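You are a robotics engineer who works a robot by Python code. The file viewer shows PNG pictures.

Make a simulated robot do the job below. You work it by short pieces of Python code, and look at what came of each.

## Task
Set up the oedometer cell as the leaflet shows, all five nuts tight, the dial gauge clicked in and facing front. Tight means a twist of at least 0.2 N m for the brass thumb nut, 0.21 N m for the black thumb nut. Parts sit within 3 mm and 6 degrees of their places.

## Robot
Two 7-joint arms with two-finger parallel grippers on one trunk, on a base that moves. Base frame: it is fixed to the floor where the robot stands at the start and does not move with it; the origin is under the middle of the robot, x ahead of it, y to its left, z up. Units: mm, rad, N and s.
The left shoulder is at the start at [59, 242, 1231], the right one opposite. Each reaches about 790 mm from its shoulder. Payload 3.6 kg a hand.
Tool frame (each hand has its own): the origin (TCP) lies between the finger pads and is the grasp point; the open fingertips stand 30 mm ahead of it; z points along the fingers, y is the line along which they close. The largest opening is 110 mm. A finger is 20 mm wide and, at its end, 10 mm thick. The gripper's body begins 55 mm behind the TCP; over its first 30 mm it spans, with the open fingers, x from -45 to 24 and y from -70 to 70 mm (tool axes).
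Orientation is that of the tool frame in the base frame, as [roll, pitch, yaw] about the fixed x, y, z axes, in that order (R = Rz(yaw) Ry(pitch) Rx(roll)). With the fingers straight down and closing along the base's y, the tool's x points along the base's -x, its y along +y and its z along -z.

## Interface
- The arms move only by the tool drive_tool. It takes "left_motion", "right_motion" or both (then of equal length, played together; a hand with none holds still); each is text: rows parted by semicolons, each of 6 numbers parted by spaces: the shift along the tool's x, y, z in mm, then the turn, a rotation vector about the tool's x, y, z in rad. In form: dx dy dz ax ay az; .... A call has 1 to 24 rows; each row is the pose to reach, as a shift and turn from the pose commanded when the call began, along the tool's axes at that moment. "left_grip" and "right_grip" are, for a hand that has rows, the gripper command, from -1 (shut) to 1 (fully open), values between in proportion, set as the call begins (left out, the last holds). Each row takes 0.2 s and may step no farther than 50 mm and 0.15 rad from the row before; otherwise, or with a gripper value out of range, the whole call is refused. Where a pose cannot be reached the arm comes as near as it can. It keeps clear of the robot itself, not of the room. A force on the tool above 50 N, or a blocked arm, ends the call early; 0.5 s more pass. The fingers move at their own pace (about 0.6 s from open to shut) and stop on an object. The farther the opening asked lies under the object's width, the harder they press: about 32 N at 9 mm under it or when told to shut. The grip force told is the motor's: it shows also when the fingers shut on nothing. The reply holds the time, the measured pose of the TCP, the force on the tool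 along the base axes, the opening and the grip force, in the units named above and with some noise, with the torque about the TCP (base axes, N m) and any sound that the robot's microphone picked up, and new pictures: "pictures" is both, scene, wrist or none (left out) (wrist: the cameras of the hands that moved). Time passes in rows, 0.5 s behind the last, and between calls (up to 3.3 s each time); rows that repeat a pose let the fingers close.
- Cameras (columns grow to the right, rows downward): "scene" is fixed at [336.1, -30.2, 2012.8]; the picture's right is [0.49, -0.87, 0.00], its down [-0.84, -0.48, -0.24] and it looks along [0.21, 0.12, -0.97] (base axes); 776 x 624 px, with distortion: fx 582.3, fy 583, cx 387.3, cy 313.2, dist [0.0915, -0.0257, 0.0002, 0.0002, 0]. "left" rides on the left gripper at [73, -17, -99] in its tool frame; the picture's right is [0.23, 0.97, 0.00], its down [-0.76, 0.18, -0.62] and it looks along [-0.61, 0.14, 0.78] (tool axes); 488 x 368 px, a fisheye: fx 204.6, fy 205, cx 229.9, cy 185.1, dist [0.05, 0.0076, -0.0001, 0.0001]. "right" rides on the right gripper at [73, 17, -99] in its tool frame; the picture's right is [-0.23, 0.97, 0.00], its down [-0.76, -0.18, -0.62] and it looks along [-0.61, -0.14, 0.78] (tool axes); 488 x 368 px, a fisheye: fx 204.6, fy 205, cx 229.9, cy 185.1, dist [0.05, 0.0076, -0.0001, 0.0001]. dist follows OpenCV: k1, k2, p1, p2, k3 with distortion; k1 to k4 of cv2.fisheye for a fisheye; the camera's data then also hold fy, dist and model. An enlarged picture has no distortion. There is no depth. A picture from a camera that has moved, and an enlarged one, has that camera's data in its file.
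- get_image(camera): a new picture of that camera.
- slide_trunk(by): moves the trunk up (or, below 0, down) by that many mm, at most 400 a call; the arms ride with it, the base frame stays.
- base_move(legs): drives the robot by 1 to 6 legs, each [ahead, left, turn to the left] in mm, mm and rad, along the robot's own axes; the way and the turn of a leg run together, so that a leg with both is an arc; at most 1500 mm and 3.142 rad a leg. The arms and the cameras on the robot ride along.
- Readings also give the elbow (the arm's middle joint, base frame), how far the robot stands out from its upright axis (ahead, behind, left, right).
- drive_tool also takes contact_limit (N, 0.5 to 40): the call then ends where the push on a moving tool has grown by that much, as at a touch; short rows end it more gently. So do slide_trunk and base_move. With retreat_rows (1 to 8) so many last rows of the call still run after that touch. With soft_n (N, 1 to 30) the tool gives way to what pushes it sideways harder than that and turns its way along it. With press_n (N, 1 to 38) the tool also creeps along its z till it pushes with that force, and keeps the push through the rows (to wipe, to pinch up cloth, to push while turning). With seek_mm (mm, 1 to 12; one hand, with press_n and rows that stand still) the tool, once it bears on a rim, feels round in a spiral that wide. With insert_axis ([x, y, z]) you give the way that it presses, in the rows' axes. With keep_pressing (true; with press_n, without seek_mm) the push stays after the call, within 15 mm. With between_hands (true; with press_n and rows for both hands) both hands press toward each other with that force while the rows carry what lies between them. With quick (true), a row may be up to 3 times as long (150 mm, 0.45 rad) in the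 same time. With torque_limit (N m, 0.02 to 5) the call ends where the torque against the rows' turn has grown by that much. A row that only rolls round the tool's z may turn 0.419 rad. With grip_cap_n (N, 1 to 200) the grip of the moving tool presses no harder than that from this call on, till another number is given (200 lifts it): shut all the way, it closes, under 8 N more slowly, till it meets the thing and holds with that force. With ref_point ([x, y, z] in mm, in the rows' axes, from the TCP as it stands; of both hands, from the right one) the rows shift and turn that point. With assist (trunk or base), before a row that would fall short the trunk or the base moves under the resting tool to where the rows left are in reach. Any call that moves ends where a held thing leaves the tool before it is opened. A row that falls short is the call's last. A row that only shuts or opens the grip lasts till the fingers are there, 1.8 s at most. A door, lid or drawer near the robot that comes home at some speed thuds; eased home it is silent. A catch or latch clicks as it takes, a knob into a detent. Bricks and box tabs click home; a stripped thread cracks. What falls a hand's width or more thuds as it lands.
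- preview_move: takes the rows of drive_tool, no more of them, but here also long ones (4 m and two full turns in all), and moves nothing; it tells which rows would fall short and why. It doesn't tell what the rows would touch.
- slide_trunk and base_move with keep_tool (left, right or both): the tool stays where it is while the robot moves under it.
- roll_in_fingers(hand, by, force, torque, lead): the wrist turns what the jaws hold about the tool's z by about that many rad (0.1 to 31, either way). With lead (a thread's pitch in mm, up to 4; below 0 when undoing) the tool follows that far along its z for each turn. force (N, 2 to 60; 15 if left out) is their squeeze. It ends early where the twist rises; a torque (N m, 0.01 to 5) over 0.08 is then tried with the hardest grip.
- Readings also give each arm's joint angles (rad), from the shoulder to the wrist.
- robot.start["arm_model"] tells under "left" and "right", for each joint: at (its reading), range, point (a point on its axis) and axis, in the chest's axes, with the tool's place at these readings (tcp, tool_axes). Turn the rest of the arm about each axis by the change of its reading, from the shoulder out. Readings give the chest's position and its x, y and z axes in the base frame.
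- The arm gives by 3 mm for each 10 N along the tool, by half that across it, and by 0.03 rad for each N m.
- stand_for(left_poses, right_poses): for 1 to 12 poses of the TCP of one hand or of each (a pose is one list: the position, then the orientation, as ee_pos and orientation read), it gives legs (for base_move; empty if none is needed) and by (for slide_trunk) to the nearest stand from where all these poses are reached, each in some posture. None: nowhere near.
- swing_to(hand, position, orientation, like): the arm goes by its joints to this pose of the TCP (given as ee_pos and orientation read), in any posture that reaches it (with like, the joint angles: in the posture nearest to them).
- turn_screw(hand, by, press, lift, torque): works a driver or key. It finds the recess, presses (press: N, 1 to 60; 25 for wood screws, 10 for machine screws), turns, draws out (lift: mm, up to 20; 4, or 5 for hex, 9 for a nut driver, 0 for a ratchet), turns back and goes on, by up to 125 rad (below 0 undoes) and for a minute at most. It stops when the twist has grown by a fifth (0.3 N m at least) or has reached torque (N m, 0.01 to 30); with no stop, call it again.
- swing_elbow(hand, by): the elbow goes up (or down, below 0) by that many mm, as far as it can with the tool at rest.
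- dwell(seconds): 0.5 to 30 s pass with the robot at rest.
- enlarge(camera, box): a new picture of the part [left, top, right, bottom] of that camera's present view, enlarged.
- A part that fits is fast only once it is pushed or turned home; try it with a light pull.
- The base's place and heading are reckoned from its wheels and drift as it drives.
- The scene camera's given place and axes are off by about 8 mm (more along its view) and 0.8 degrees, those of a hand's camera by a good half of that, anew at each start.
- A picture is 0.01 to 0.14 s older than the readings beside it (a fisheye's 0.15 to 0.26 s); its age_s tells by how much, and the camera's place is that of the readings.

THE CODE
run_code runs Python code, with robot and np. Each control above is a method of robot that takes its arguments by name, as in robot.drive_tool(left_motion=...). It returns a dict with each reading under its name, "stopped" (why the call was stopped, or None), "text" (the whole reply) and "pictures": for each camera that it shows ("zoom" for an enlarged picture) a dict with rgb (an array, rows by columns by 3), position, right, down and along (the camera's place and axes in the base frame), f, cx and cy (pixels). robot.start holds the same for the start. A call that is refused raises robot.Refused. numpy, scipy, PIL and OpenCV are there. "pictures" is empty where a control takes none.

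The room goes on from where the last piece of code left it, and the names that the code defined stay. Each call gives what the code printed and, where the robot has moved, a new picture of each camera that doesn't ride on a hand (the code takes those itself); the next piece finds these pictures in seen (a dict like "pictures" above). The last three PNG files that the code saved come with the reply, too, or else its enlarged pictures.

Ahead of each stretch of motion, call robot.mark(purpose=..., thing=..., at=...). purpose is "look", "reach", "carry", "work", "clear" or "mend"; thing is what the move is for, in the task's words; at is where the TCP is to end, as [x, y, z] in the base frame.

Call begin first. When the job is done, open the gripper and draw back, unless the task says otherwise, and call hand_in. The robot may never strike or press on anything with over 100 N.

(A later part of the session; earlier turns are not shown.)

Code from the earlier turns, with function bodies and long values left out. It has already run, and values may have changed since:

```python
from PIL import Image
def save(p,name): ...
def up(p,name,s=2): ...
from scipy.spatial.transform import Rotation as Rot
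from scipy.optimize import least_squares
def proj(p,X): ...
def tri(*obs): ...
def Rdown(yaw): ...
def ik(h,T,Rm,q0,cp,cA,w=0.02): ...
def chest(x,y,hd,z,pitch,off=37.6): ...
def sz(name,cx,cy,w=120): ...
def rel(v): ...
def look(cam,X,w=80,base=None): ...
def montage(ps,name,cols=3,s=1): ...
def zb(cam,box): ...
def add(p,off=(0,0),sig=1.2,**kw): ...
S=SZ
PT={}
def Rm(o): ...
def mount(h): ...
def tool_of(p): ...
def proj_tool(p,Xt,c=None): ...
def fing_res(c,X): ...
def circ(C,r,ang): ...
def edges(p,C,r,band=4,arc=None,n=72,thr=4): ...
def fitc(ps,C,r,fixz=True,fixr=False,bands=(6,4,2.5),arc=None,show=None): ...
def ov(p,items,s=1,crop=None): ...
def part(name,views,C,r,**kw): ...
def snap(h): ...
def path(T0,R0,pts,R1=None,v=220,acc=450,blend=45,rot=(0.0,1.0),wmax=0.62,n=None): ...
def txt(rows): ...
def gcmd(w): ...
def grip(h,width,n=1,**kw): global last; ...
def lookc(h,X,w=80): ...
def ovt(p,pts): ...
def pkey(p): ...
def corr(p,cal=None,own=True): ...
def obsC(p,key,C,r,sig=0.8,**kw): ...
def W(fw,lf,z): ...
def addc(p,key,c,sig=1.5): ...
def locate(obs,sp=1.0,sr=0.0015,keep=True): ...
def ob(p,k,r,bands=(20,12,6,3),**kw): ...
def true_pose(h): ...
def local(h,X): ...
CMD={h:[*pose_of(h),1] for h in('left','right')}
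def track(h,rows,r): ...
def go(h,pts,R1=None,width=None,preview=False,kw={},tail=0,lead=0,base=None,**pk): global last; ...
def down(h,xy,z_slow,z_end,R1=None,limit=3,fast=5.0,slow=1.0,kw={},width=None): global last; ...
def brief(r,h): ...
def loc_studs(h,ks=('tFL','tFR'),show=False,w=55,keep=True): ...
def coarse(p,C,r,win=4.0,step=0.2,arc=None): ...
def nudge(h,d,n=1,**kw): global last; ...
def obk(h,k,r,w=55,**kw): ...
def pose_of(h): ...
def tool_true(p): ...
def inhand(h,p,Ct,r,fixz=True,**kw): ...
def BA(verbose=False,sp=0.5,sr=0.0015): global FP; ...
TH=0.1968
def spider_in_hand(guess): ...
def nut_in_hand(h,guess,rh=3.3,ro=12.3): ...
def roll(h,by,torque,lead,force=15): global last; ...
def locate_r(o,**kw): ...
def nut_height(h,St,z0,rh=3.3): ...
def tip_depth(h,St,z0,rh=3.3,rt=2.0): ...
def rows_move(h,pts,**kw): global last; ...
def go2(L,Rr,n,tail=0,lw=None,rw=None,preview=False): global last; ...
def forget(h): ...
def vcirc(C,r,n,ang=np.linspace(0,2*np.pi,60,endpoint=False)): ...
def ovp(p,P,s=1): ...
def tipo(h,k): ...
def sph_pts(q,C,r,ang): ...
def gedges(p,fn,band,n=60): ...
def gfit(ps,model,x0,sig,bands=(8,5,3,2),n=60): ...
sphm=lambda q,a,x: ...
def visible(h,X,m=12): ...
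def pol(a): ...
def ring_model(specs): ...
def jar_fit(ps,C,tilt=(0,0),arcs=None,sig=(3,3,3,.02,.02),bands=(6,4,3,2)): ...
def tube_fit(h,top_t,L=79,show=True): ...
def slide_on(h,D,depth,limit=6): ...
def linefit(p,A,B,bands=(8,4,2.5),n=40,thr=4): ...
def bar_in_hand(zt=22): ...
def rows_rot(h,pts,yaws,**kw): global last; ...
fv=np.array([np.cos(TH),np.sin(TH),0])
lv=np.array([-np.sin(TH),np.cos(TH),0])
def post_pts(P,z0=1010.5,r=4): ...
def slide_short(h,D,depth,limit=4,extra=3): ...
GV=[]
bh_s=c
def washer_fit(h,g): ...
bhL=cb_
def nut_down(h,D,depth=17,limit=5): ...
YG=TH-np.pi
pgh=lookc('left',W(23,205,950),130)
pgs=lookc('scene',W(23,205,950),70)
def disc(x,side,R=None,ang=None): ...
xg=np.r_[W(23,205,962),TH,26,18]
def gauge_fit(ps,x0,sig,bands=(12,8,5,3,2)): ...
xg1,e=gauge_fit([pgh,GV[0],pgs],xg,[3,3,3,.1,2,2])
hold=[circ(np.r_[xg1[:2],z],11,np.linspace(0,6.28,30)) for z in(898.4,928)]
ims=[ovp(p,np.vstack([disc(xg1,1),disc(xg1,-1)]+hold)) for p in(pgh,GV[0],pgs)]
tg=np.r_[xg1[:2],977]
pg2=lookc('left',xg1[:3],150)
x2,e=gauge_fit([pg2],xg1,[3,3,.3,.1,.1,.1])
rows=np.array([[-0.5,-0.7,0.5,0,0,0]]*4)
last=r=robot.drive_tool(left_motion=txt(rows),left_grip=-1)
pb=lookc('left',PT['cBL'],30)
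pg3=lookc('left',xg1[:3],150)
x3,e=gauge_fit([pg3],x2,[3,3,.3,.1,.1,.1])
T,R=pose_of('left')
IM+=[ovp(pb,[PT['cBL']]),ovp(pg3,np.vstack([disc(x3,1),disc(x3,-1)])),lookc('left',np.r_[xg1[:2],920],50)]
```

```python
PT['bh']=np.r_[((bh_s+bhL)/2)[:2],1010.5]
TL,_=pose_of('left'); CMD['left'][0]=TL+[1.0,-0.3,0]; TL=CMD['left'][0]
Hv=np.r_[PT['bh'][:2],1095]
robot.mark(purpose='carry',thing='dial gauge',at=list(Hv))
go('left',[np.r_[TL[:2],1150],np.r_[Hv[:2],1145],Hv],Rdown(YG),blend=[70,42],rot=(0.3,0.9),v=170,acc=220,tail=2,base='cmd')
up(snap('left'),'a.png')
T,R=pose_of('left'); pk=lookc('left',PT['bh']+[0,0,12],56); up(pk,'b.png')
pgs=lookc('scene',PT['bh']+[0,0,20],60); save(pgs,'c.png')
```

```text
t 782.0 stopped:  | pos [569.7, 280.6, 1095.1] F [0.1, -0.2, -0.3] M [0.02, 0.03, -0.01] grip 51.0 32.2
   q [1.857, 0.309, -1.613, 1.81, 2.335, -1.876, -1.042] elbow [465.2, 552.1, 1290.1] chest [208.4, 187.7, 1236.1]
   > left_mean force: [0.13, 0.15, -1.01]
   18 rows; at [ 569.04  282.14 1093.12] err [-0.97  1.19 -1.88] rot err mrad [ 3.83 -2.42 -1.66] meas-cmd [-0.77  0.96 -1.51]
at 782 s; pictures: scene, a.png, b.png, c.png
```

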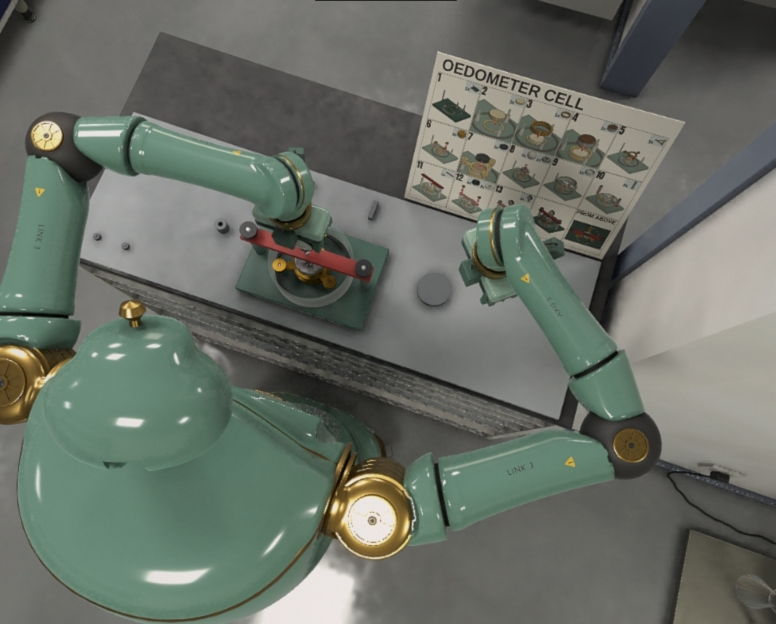

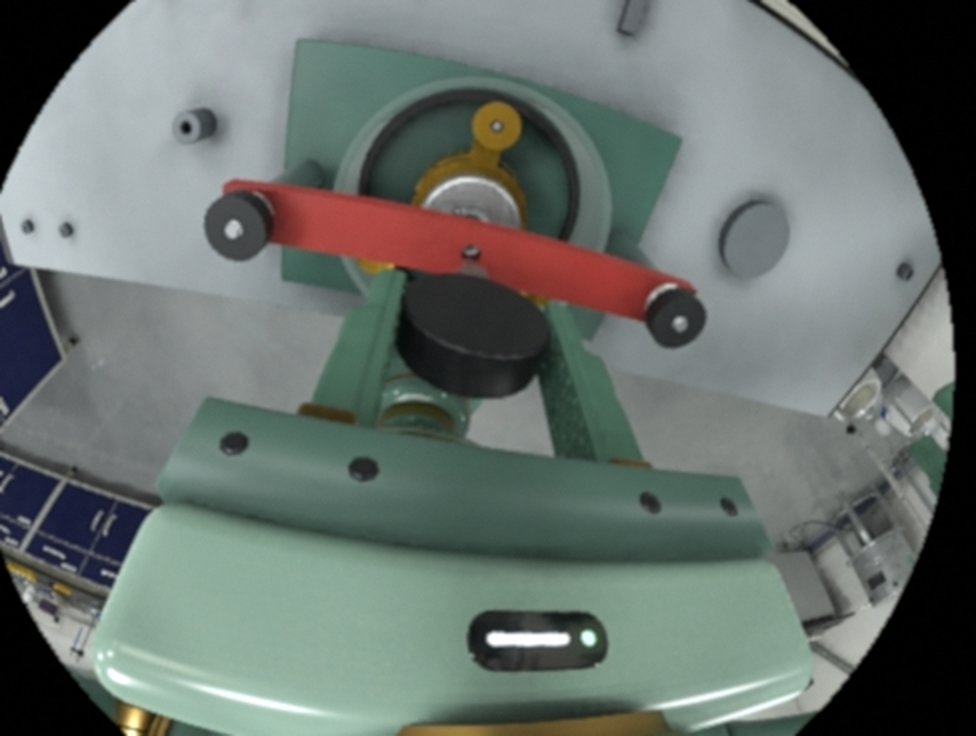

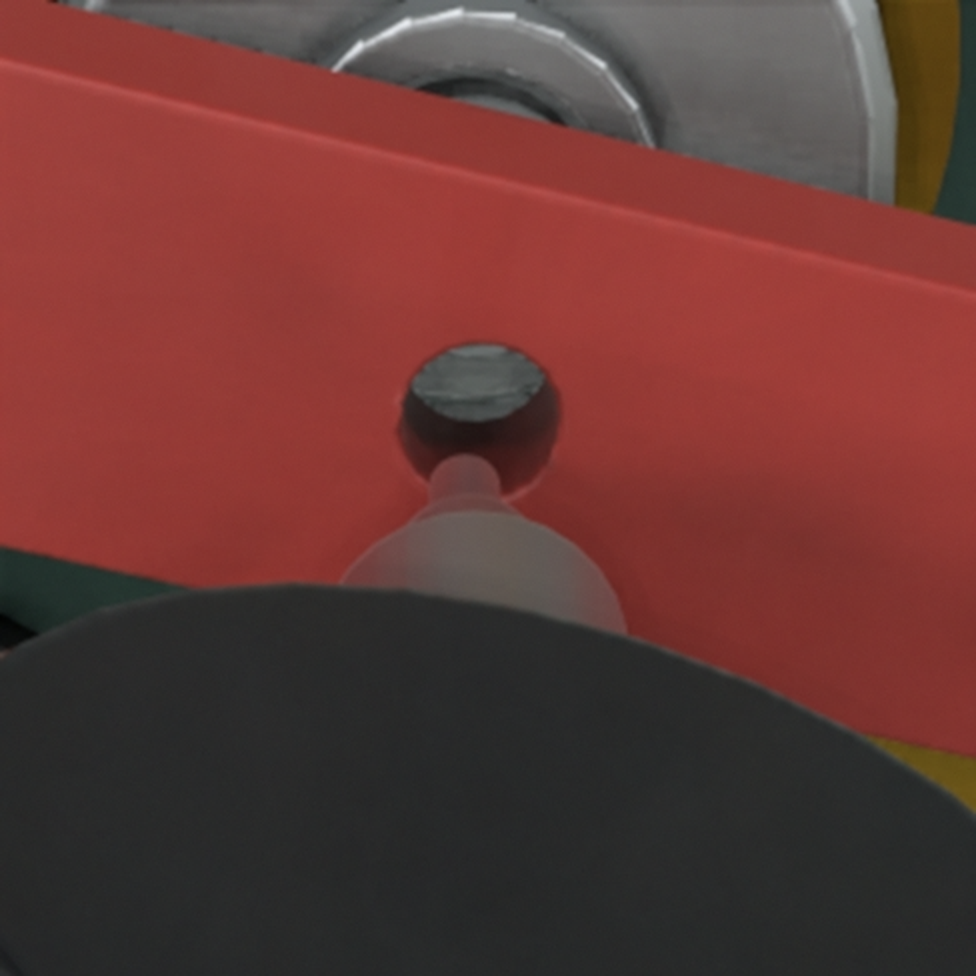

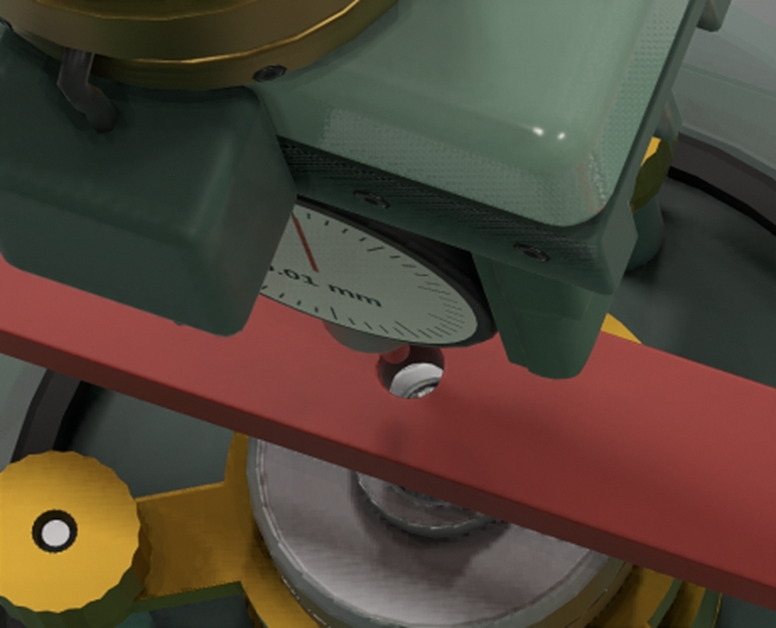

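```python
IM=[]
o=[tipo('left','tB'),obk('left','pL',3.0,w=30,fixr=True),obk('left','pR',3.0,w=30,fixr=True)]; locate(o,keep=False)
ch=coarse(pk,PT['bh'],4.7,win=3,arc=('near',2.0)); ch,rr,e=fitc([pk],ch,4.7,bands=(5,3,2),arc=('near',2.0)); print('hole',rel(ch),rr,e)
pgz=lookc('scene',PT['bh']+[0,0,3],24); chs=coarse(pgz,PT['bh'],4.7,win=2,arc=('near',1.7)); chs,r2,e=fitc([pgz],chs,4.7,bands=(5,3,2),arc=('near',1.7),fixr=True); print('hole scene',rel(chs))
T,R=pose_of('left'); pg4=lookc('left',T+R@np.array([0,0,17]),130)
x4,e=gauge_fit([pg4],np.r_[T+R@np.array([-0.14,-0.05,16.87]),TH,25.36,17.03],[3,3,.3,.1,.1,.1]); print('dial centre',rel(x4[:3]),'heading',x4[3]-TH,'tool',R.T@(x4[:3]-T),'R',Rot.from_matrix(R@Rdown(YG).T).as_rotvec()*1000)
X,e=tri((corr(pk),232.3,242.5),(corr(pgs),396,350)); print('tip',rel(X),e,'tool',R.T@(X-T))
IM=[ov(pk,[(ch,rr),(X,2)],2),]
Image.fromarray(IM[0]).save('g1.png'); Image.fromarray(ov(pgz,[(chs,4.7),(X,2)])).save('g2.png')
```

```text
tB [-0.23  1.05  0.  ] 2.0 0.0
   pL [0.13 0.11 0.  ] 3.0 0.05
   pR [0.24 1.8  0.  ] 3.0 0.05
  locate [ 0.45 -0.7   1.14] [-0.66  0.5  -1.85] res mm [ 0.09  0.06 -0.06 -0.02 -0.02 -0.03]
hole [  -0.09    0.33 1010.5 ] 4.68021017043567 0.04
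hole scene [   0.5     0.57 1010.5 ]
dial centre [  -0.14    1.32 1077.49] heading -0.0028165962422583013 tool [ 0.02 -0.09 16.81] R [ 3.16 -1.92 -3.51]
tip [  -0.35    1.19 1019.07] [0.07, 0.07] tool [-0.35  0.19 75.23]
at 782 s; pictures: g1.png, g2.png
```

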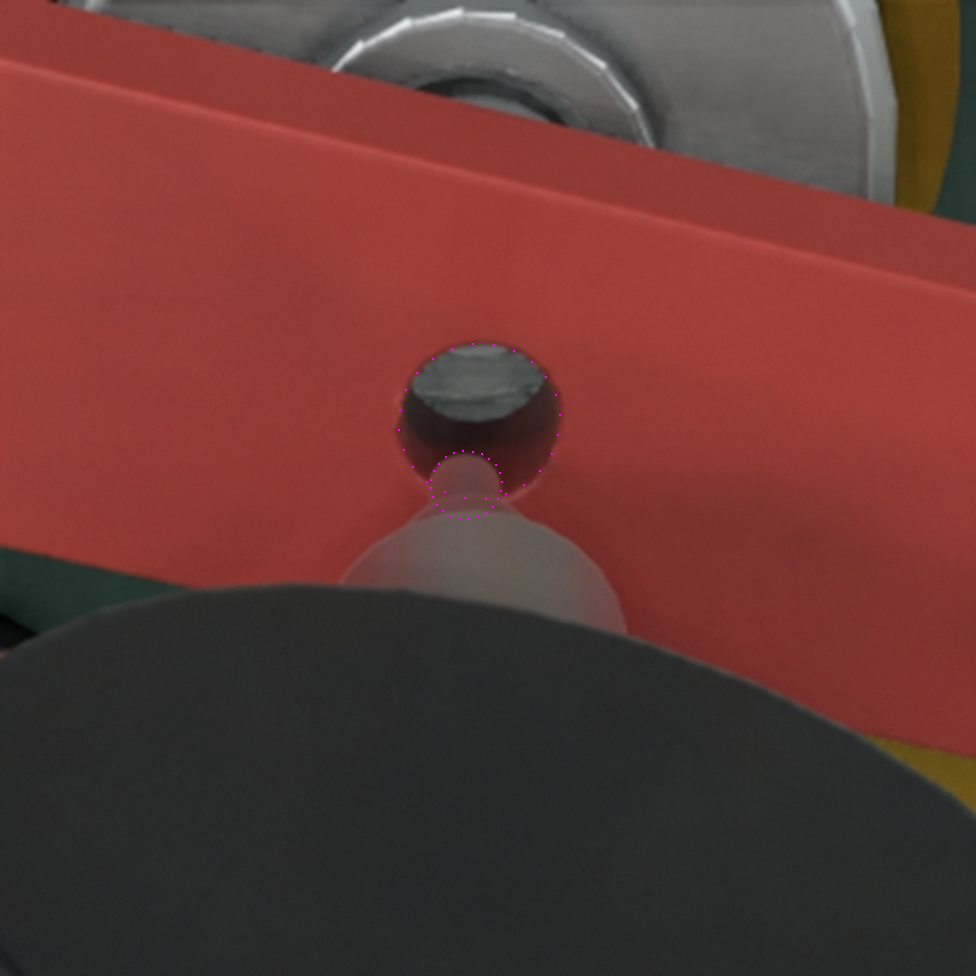

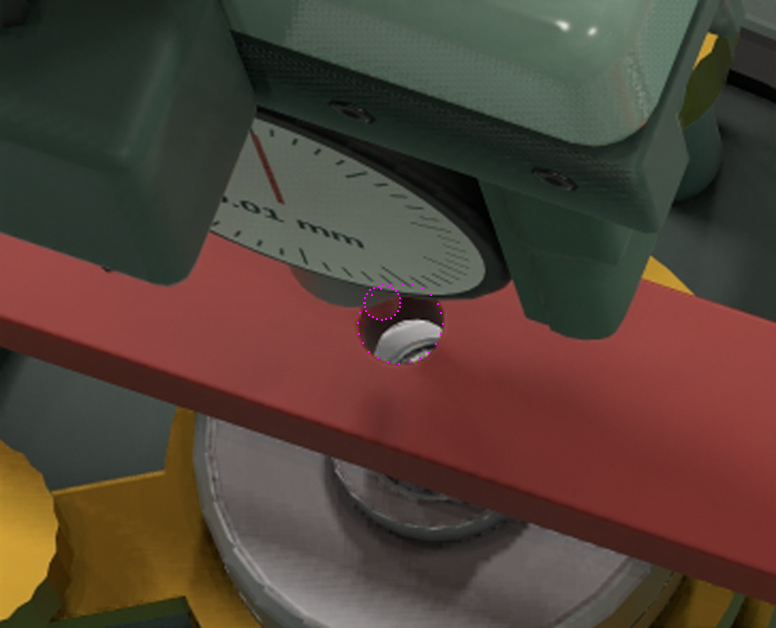

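```python
d=0.35*fv-0.8*lv
zs=[-2.5,-5.5,-8.5,-11.5,-14,-16,-18,-20,-21.5,-23,-24.3,-25.6,-26.9,-28.2,-29.5,-30.8,-32]
ws=np.clip(np.arange(1,len(zs)+1)/2,0,1)
robot.mark(purpose='carry',thing='dial gauge',at=[*PT['bh'][:2],1066])
r=rows_rot('left',[d*w+[0,0,z] for w,z in zip(ws,zs)],0.003*ws,contact_limit=6)
up(lookc('left',PT['bh']+[0,0,12],70),'g1.png'); save(lookc('scene',PT['bh']+[0,0,20],60),'g2.png')
```

```text
t 785.8 stopped: stopped in row 16 (left hand): the force on the tool changed by as much as was asked; the commanded pose now l | pos [570.1, 279.8, 1066.8] F [-1.2, -0.7, -2.8] M [-0.03, -0.01, 0.01] grip 51.0 31.7
   q [1.792, 0.307, -1.628, 1.815, 2.253, -1.845, -1.049] elbow [466.9, 549.9, 1267.2] chest [208.3, 187.7, 1236.1]
   > heard: snap
   at [ 569.49  280.72 1065.98]
at 786 s; pictures: scene, g1.png, g2.png
```

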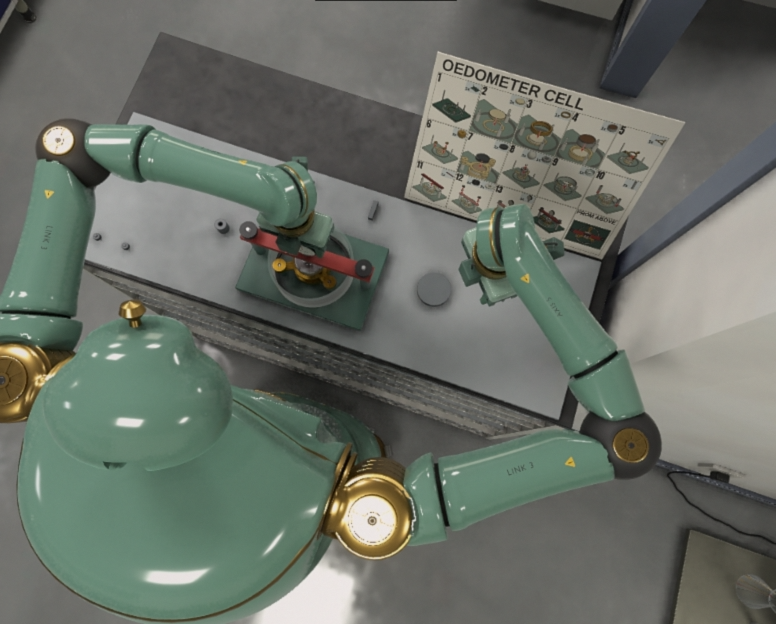

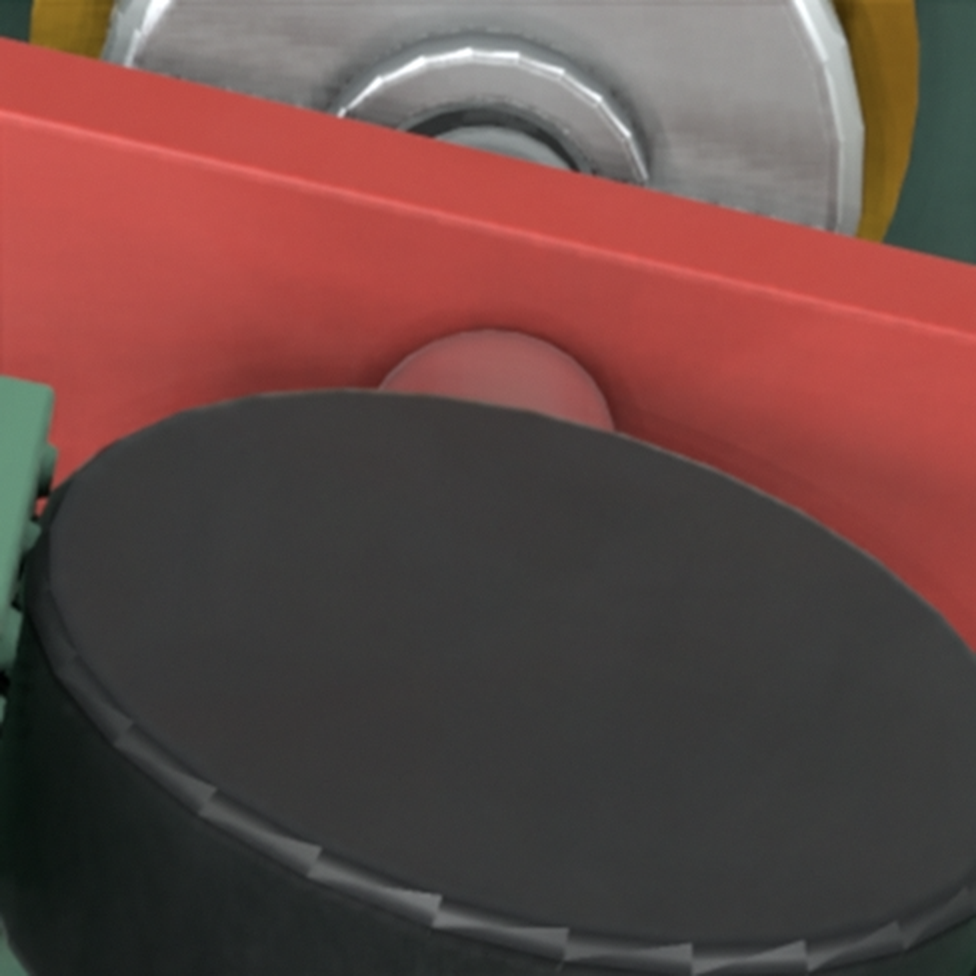

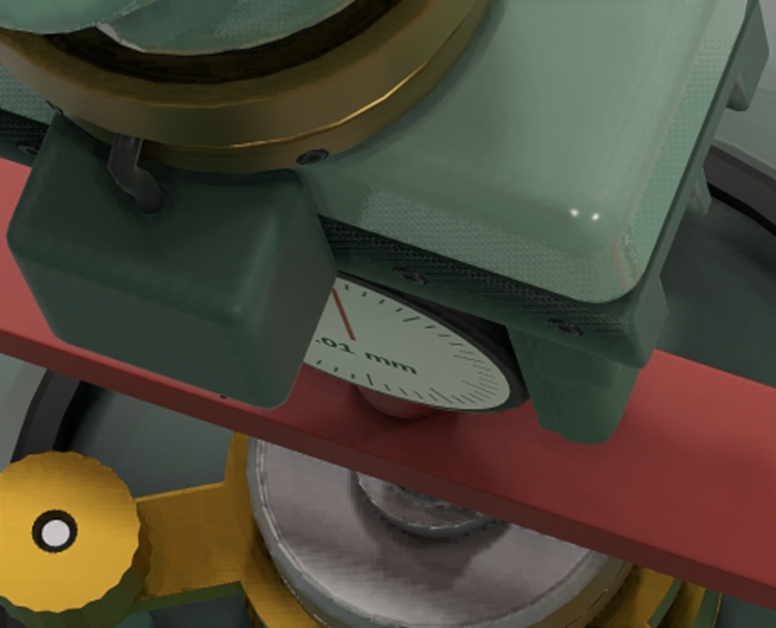

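```python
robot.mark(purpose='work',thing='dial gauge',at=[*PT['bh'][:2],1067])
r=rows_move('left',[[0,0,0.35],[0,0,0.7],[0,0,0.7],[0,0,0.7],[0,0,0.7]],contact_limit=4)
pk2=lookc('left',PT['bh']+[0,0,12],70); up(pk2,'g1.png')
```

```text
t 786.9 stopped: stopped in row 3 (left hand): the force on the tool changed by as much as was asked; the commanded pose now li | pos [570.1, 279.8, 1066.8] F [1.2, 0.9, -1.5] M [0.0, -0.02, -0.02] grip 51.0 31.7
   q [1.794, 0.305, -1.63, 1.817, 2.251, -1.845, -1.047] elbow [466.9, 549.9, 1267.2] chest [208.6, 187.9, 1236.1]
   at [ 569.44  280.65 1066.04]
at 787 s; pictures: scene, g1.png
```

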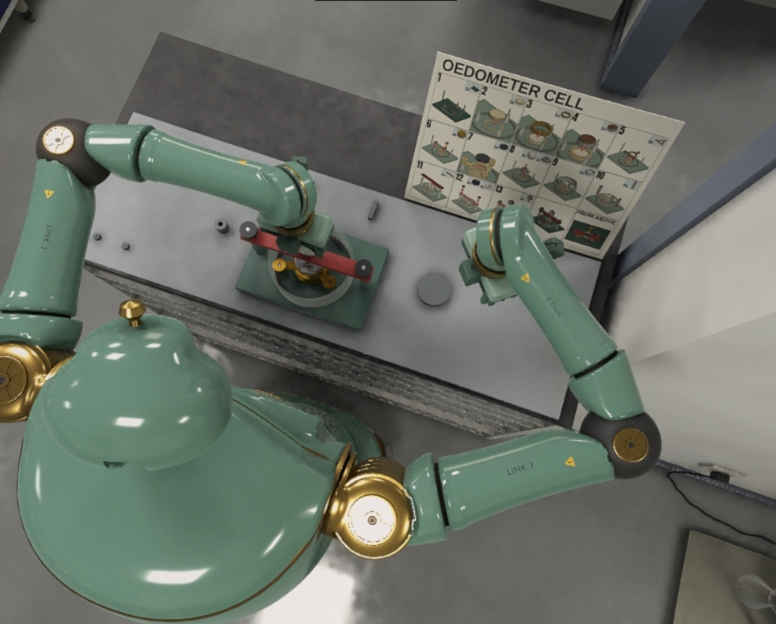

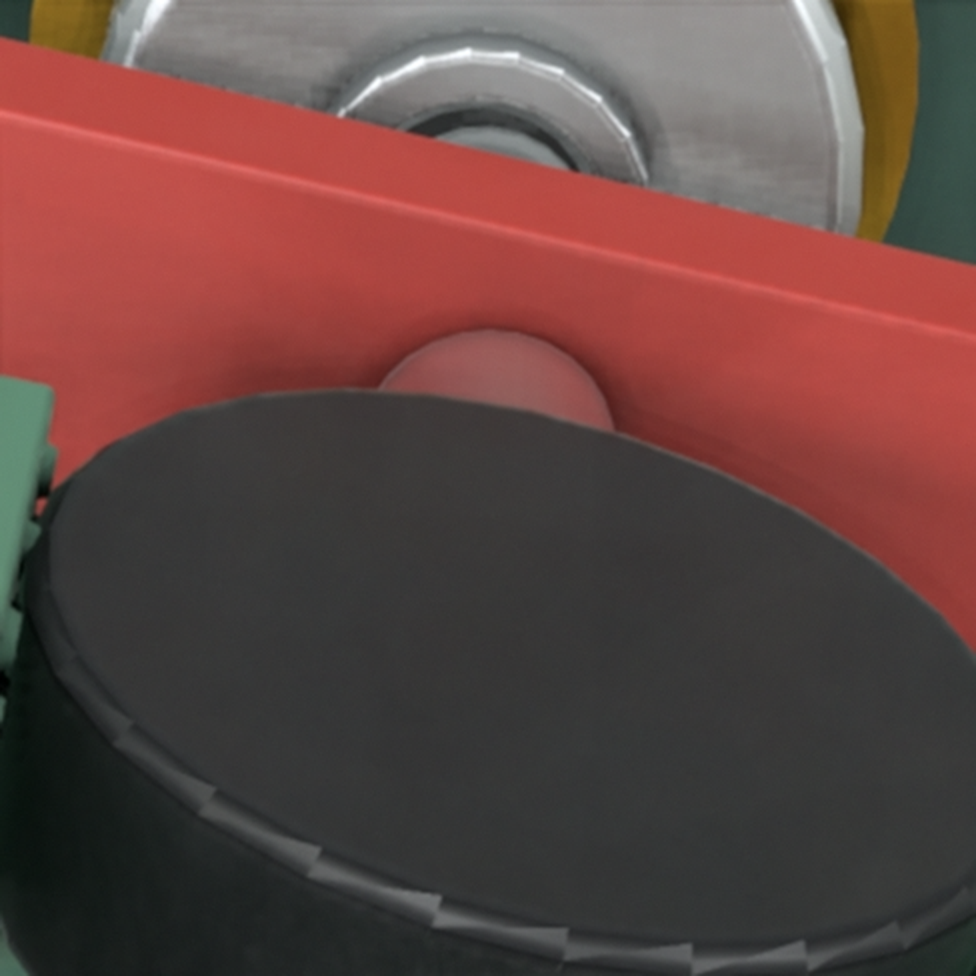

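```python
Pk=W(0,290,1150)
robot.mark(purpose='clear',thing='dial gauge',at=list(Pk))
grip('left',76)
TL,_=pose_of('left')
go('left',[np.r_[TL[:2],1155],Pk],CMD['left'][1],blend=35,base='cmd')
z=zb('scene',[220,180,420,340]); save(z,'g1.png')
pf=lookc('scene',PT['bh']+[0,0,30],60)
xf,e=gauge_fit([pf],np.r_[PT['bh'][:2],1049.5,TH,25.2,17.2],[1,1,.5,.1,.2,.2]); print('dial',rel(xf[:3]),'heading err deg',np.degrees(xf[3]-TH),e)
Image.fromarray(ovp(pf,np.vstack([disc(xf,1),disc(xf,-1)]))).save('g2.png')
up(snap('left'),'g3.png')
```

```text
t 787.6 stopped:  | pos [570.0, 279.7, 1066.9] F [0.2, 0.2, 0.5] M [0.01, -0.02, 0.01] grip 76.2 0.0
   q [1.794, 0.307, -1.628, 1.817, 2.253, -1.845, -1.047] elbow [466.9, 549.9, 1267.2] chest [208.4, 187.7, 1236.1]
   > left_mean force: [0.04, 0.31, -0.85]
t 790.3 stopped:  | pos [515.1, 564.5, 1151.4] F [0.1, 0.0, -0.3] M [0.05, -0.02, -0.03] grip 76.2 0.1
   q [1.955, 1.138, -1.548, 2.004, 2.573, -2.208, -1.466] elbow [279.4, 725.9, 1278.1] chest [208.2, 187.9, 1236.1]
   11 rows; at [ 512.95  563.21 1150.01] err [-0.15 -1.57  0.01] rot err mrad [ 0.12 -2.38 -2.62] meas-cmd [-0.12 -1.26  0.01]
dial [   0.36    0.42 1049.52] heading err deg 0.13246092182898836 0.43
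at 790 s; pictures: scene, g1.png, g2.png, g3.png
```

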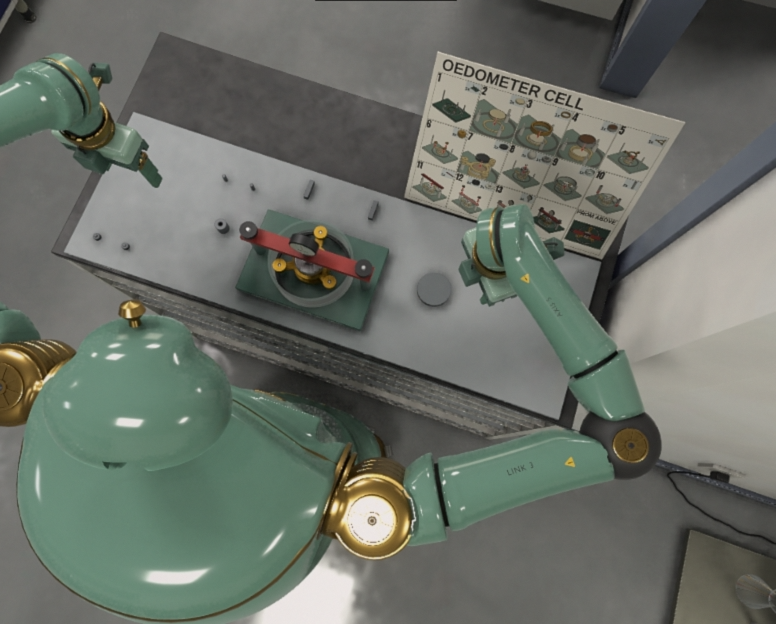

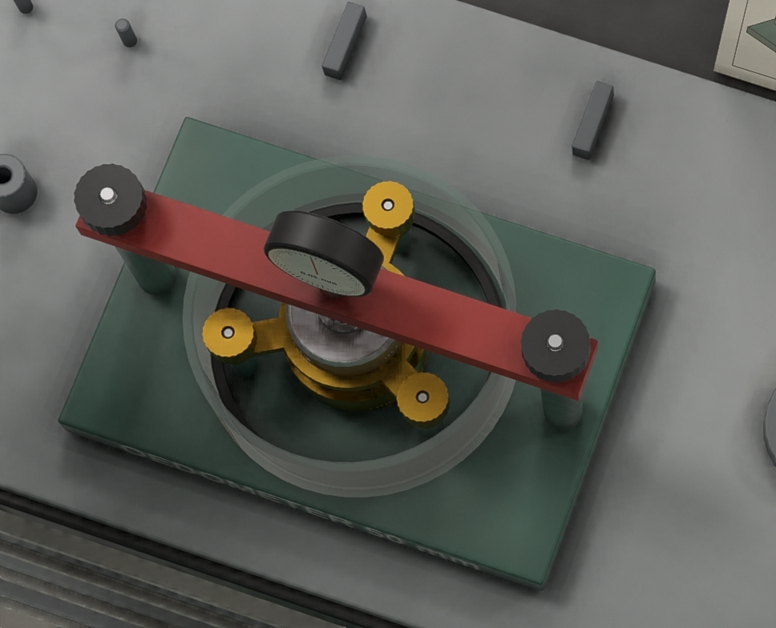

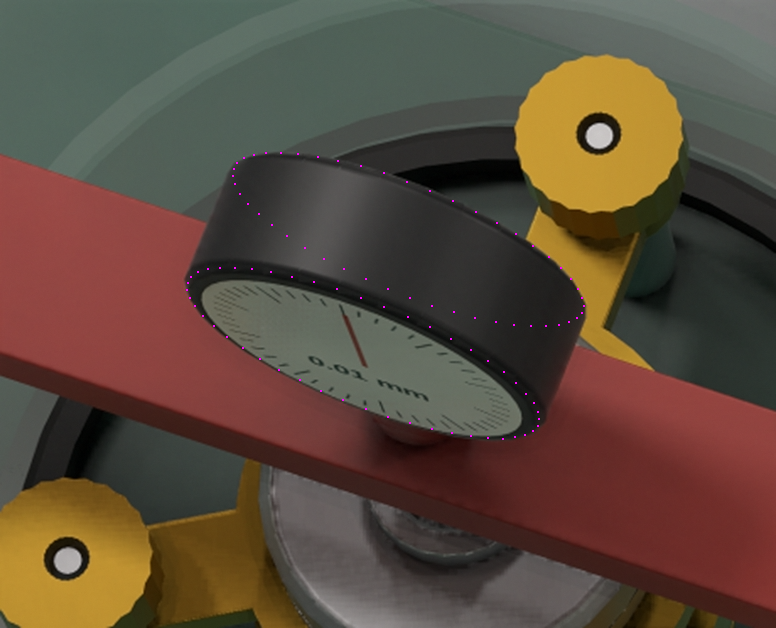

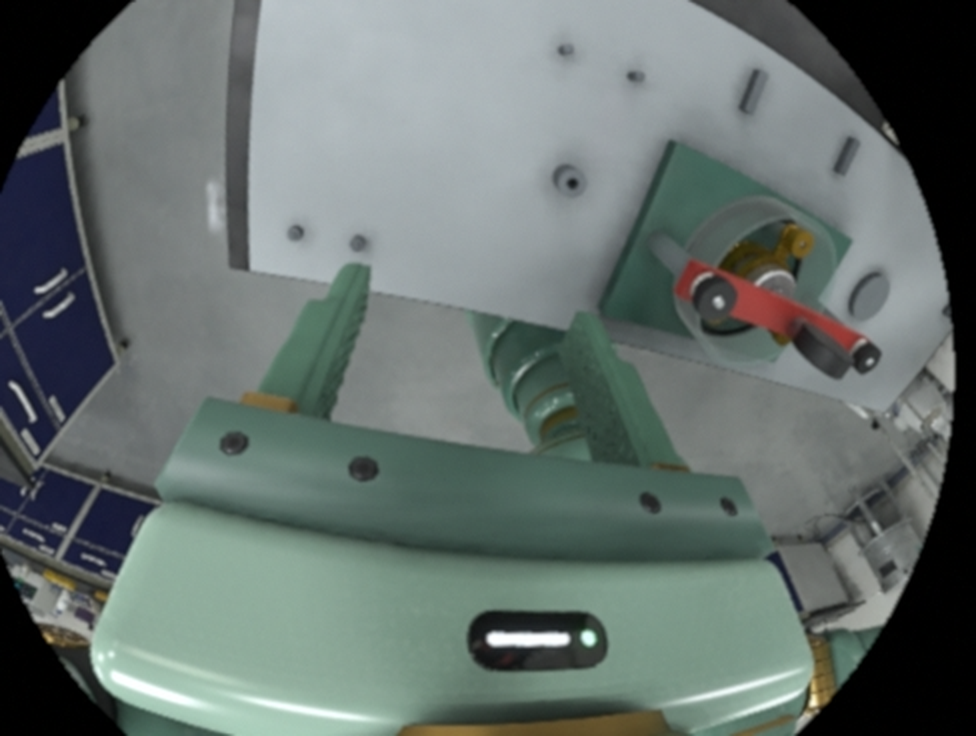

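```python
a=lookc('left',W(0,0,985),70); b=lookc('left',PT['pL']-[0,0,15],50); c=lookc('left',PT['pR']-[0,0,15],36); d=lookc('scene',W(0,0,980),36)
montage([a,b,c],'g1.png',3); Image.fromarray(ovp(d,circ(W(0,0,983),6,np.linspace(0,6.28,30)))).save('g2.png')
```

```text
at 790 s; pictures: g1.png, g2.png
```

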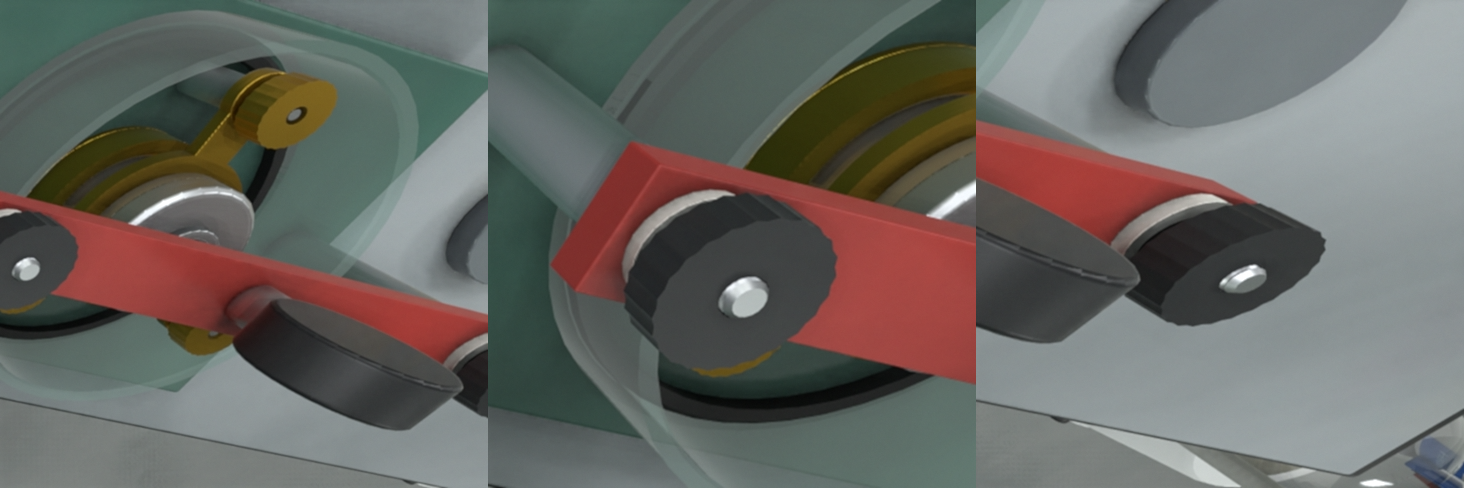

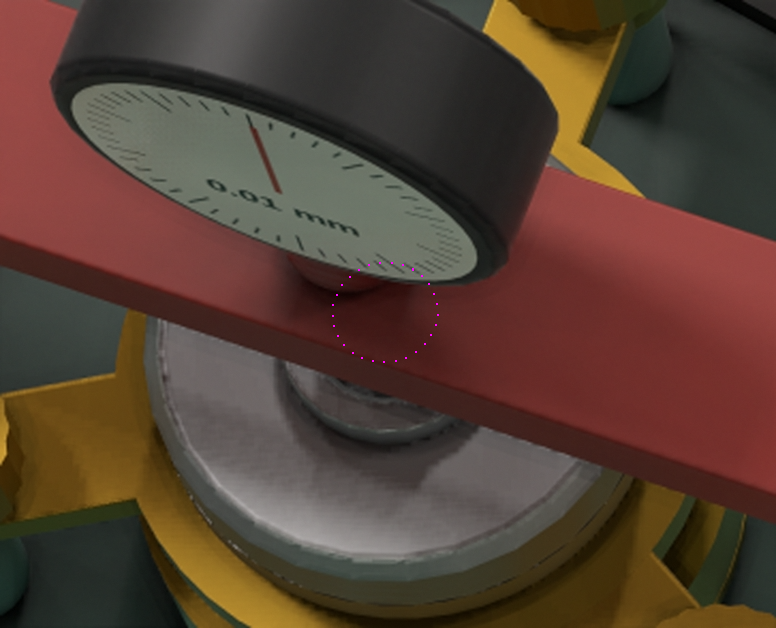

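Request:
hand_in()

```text
Handed in.
```

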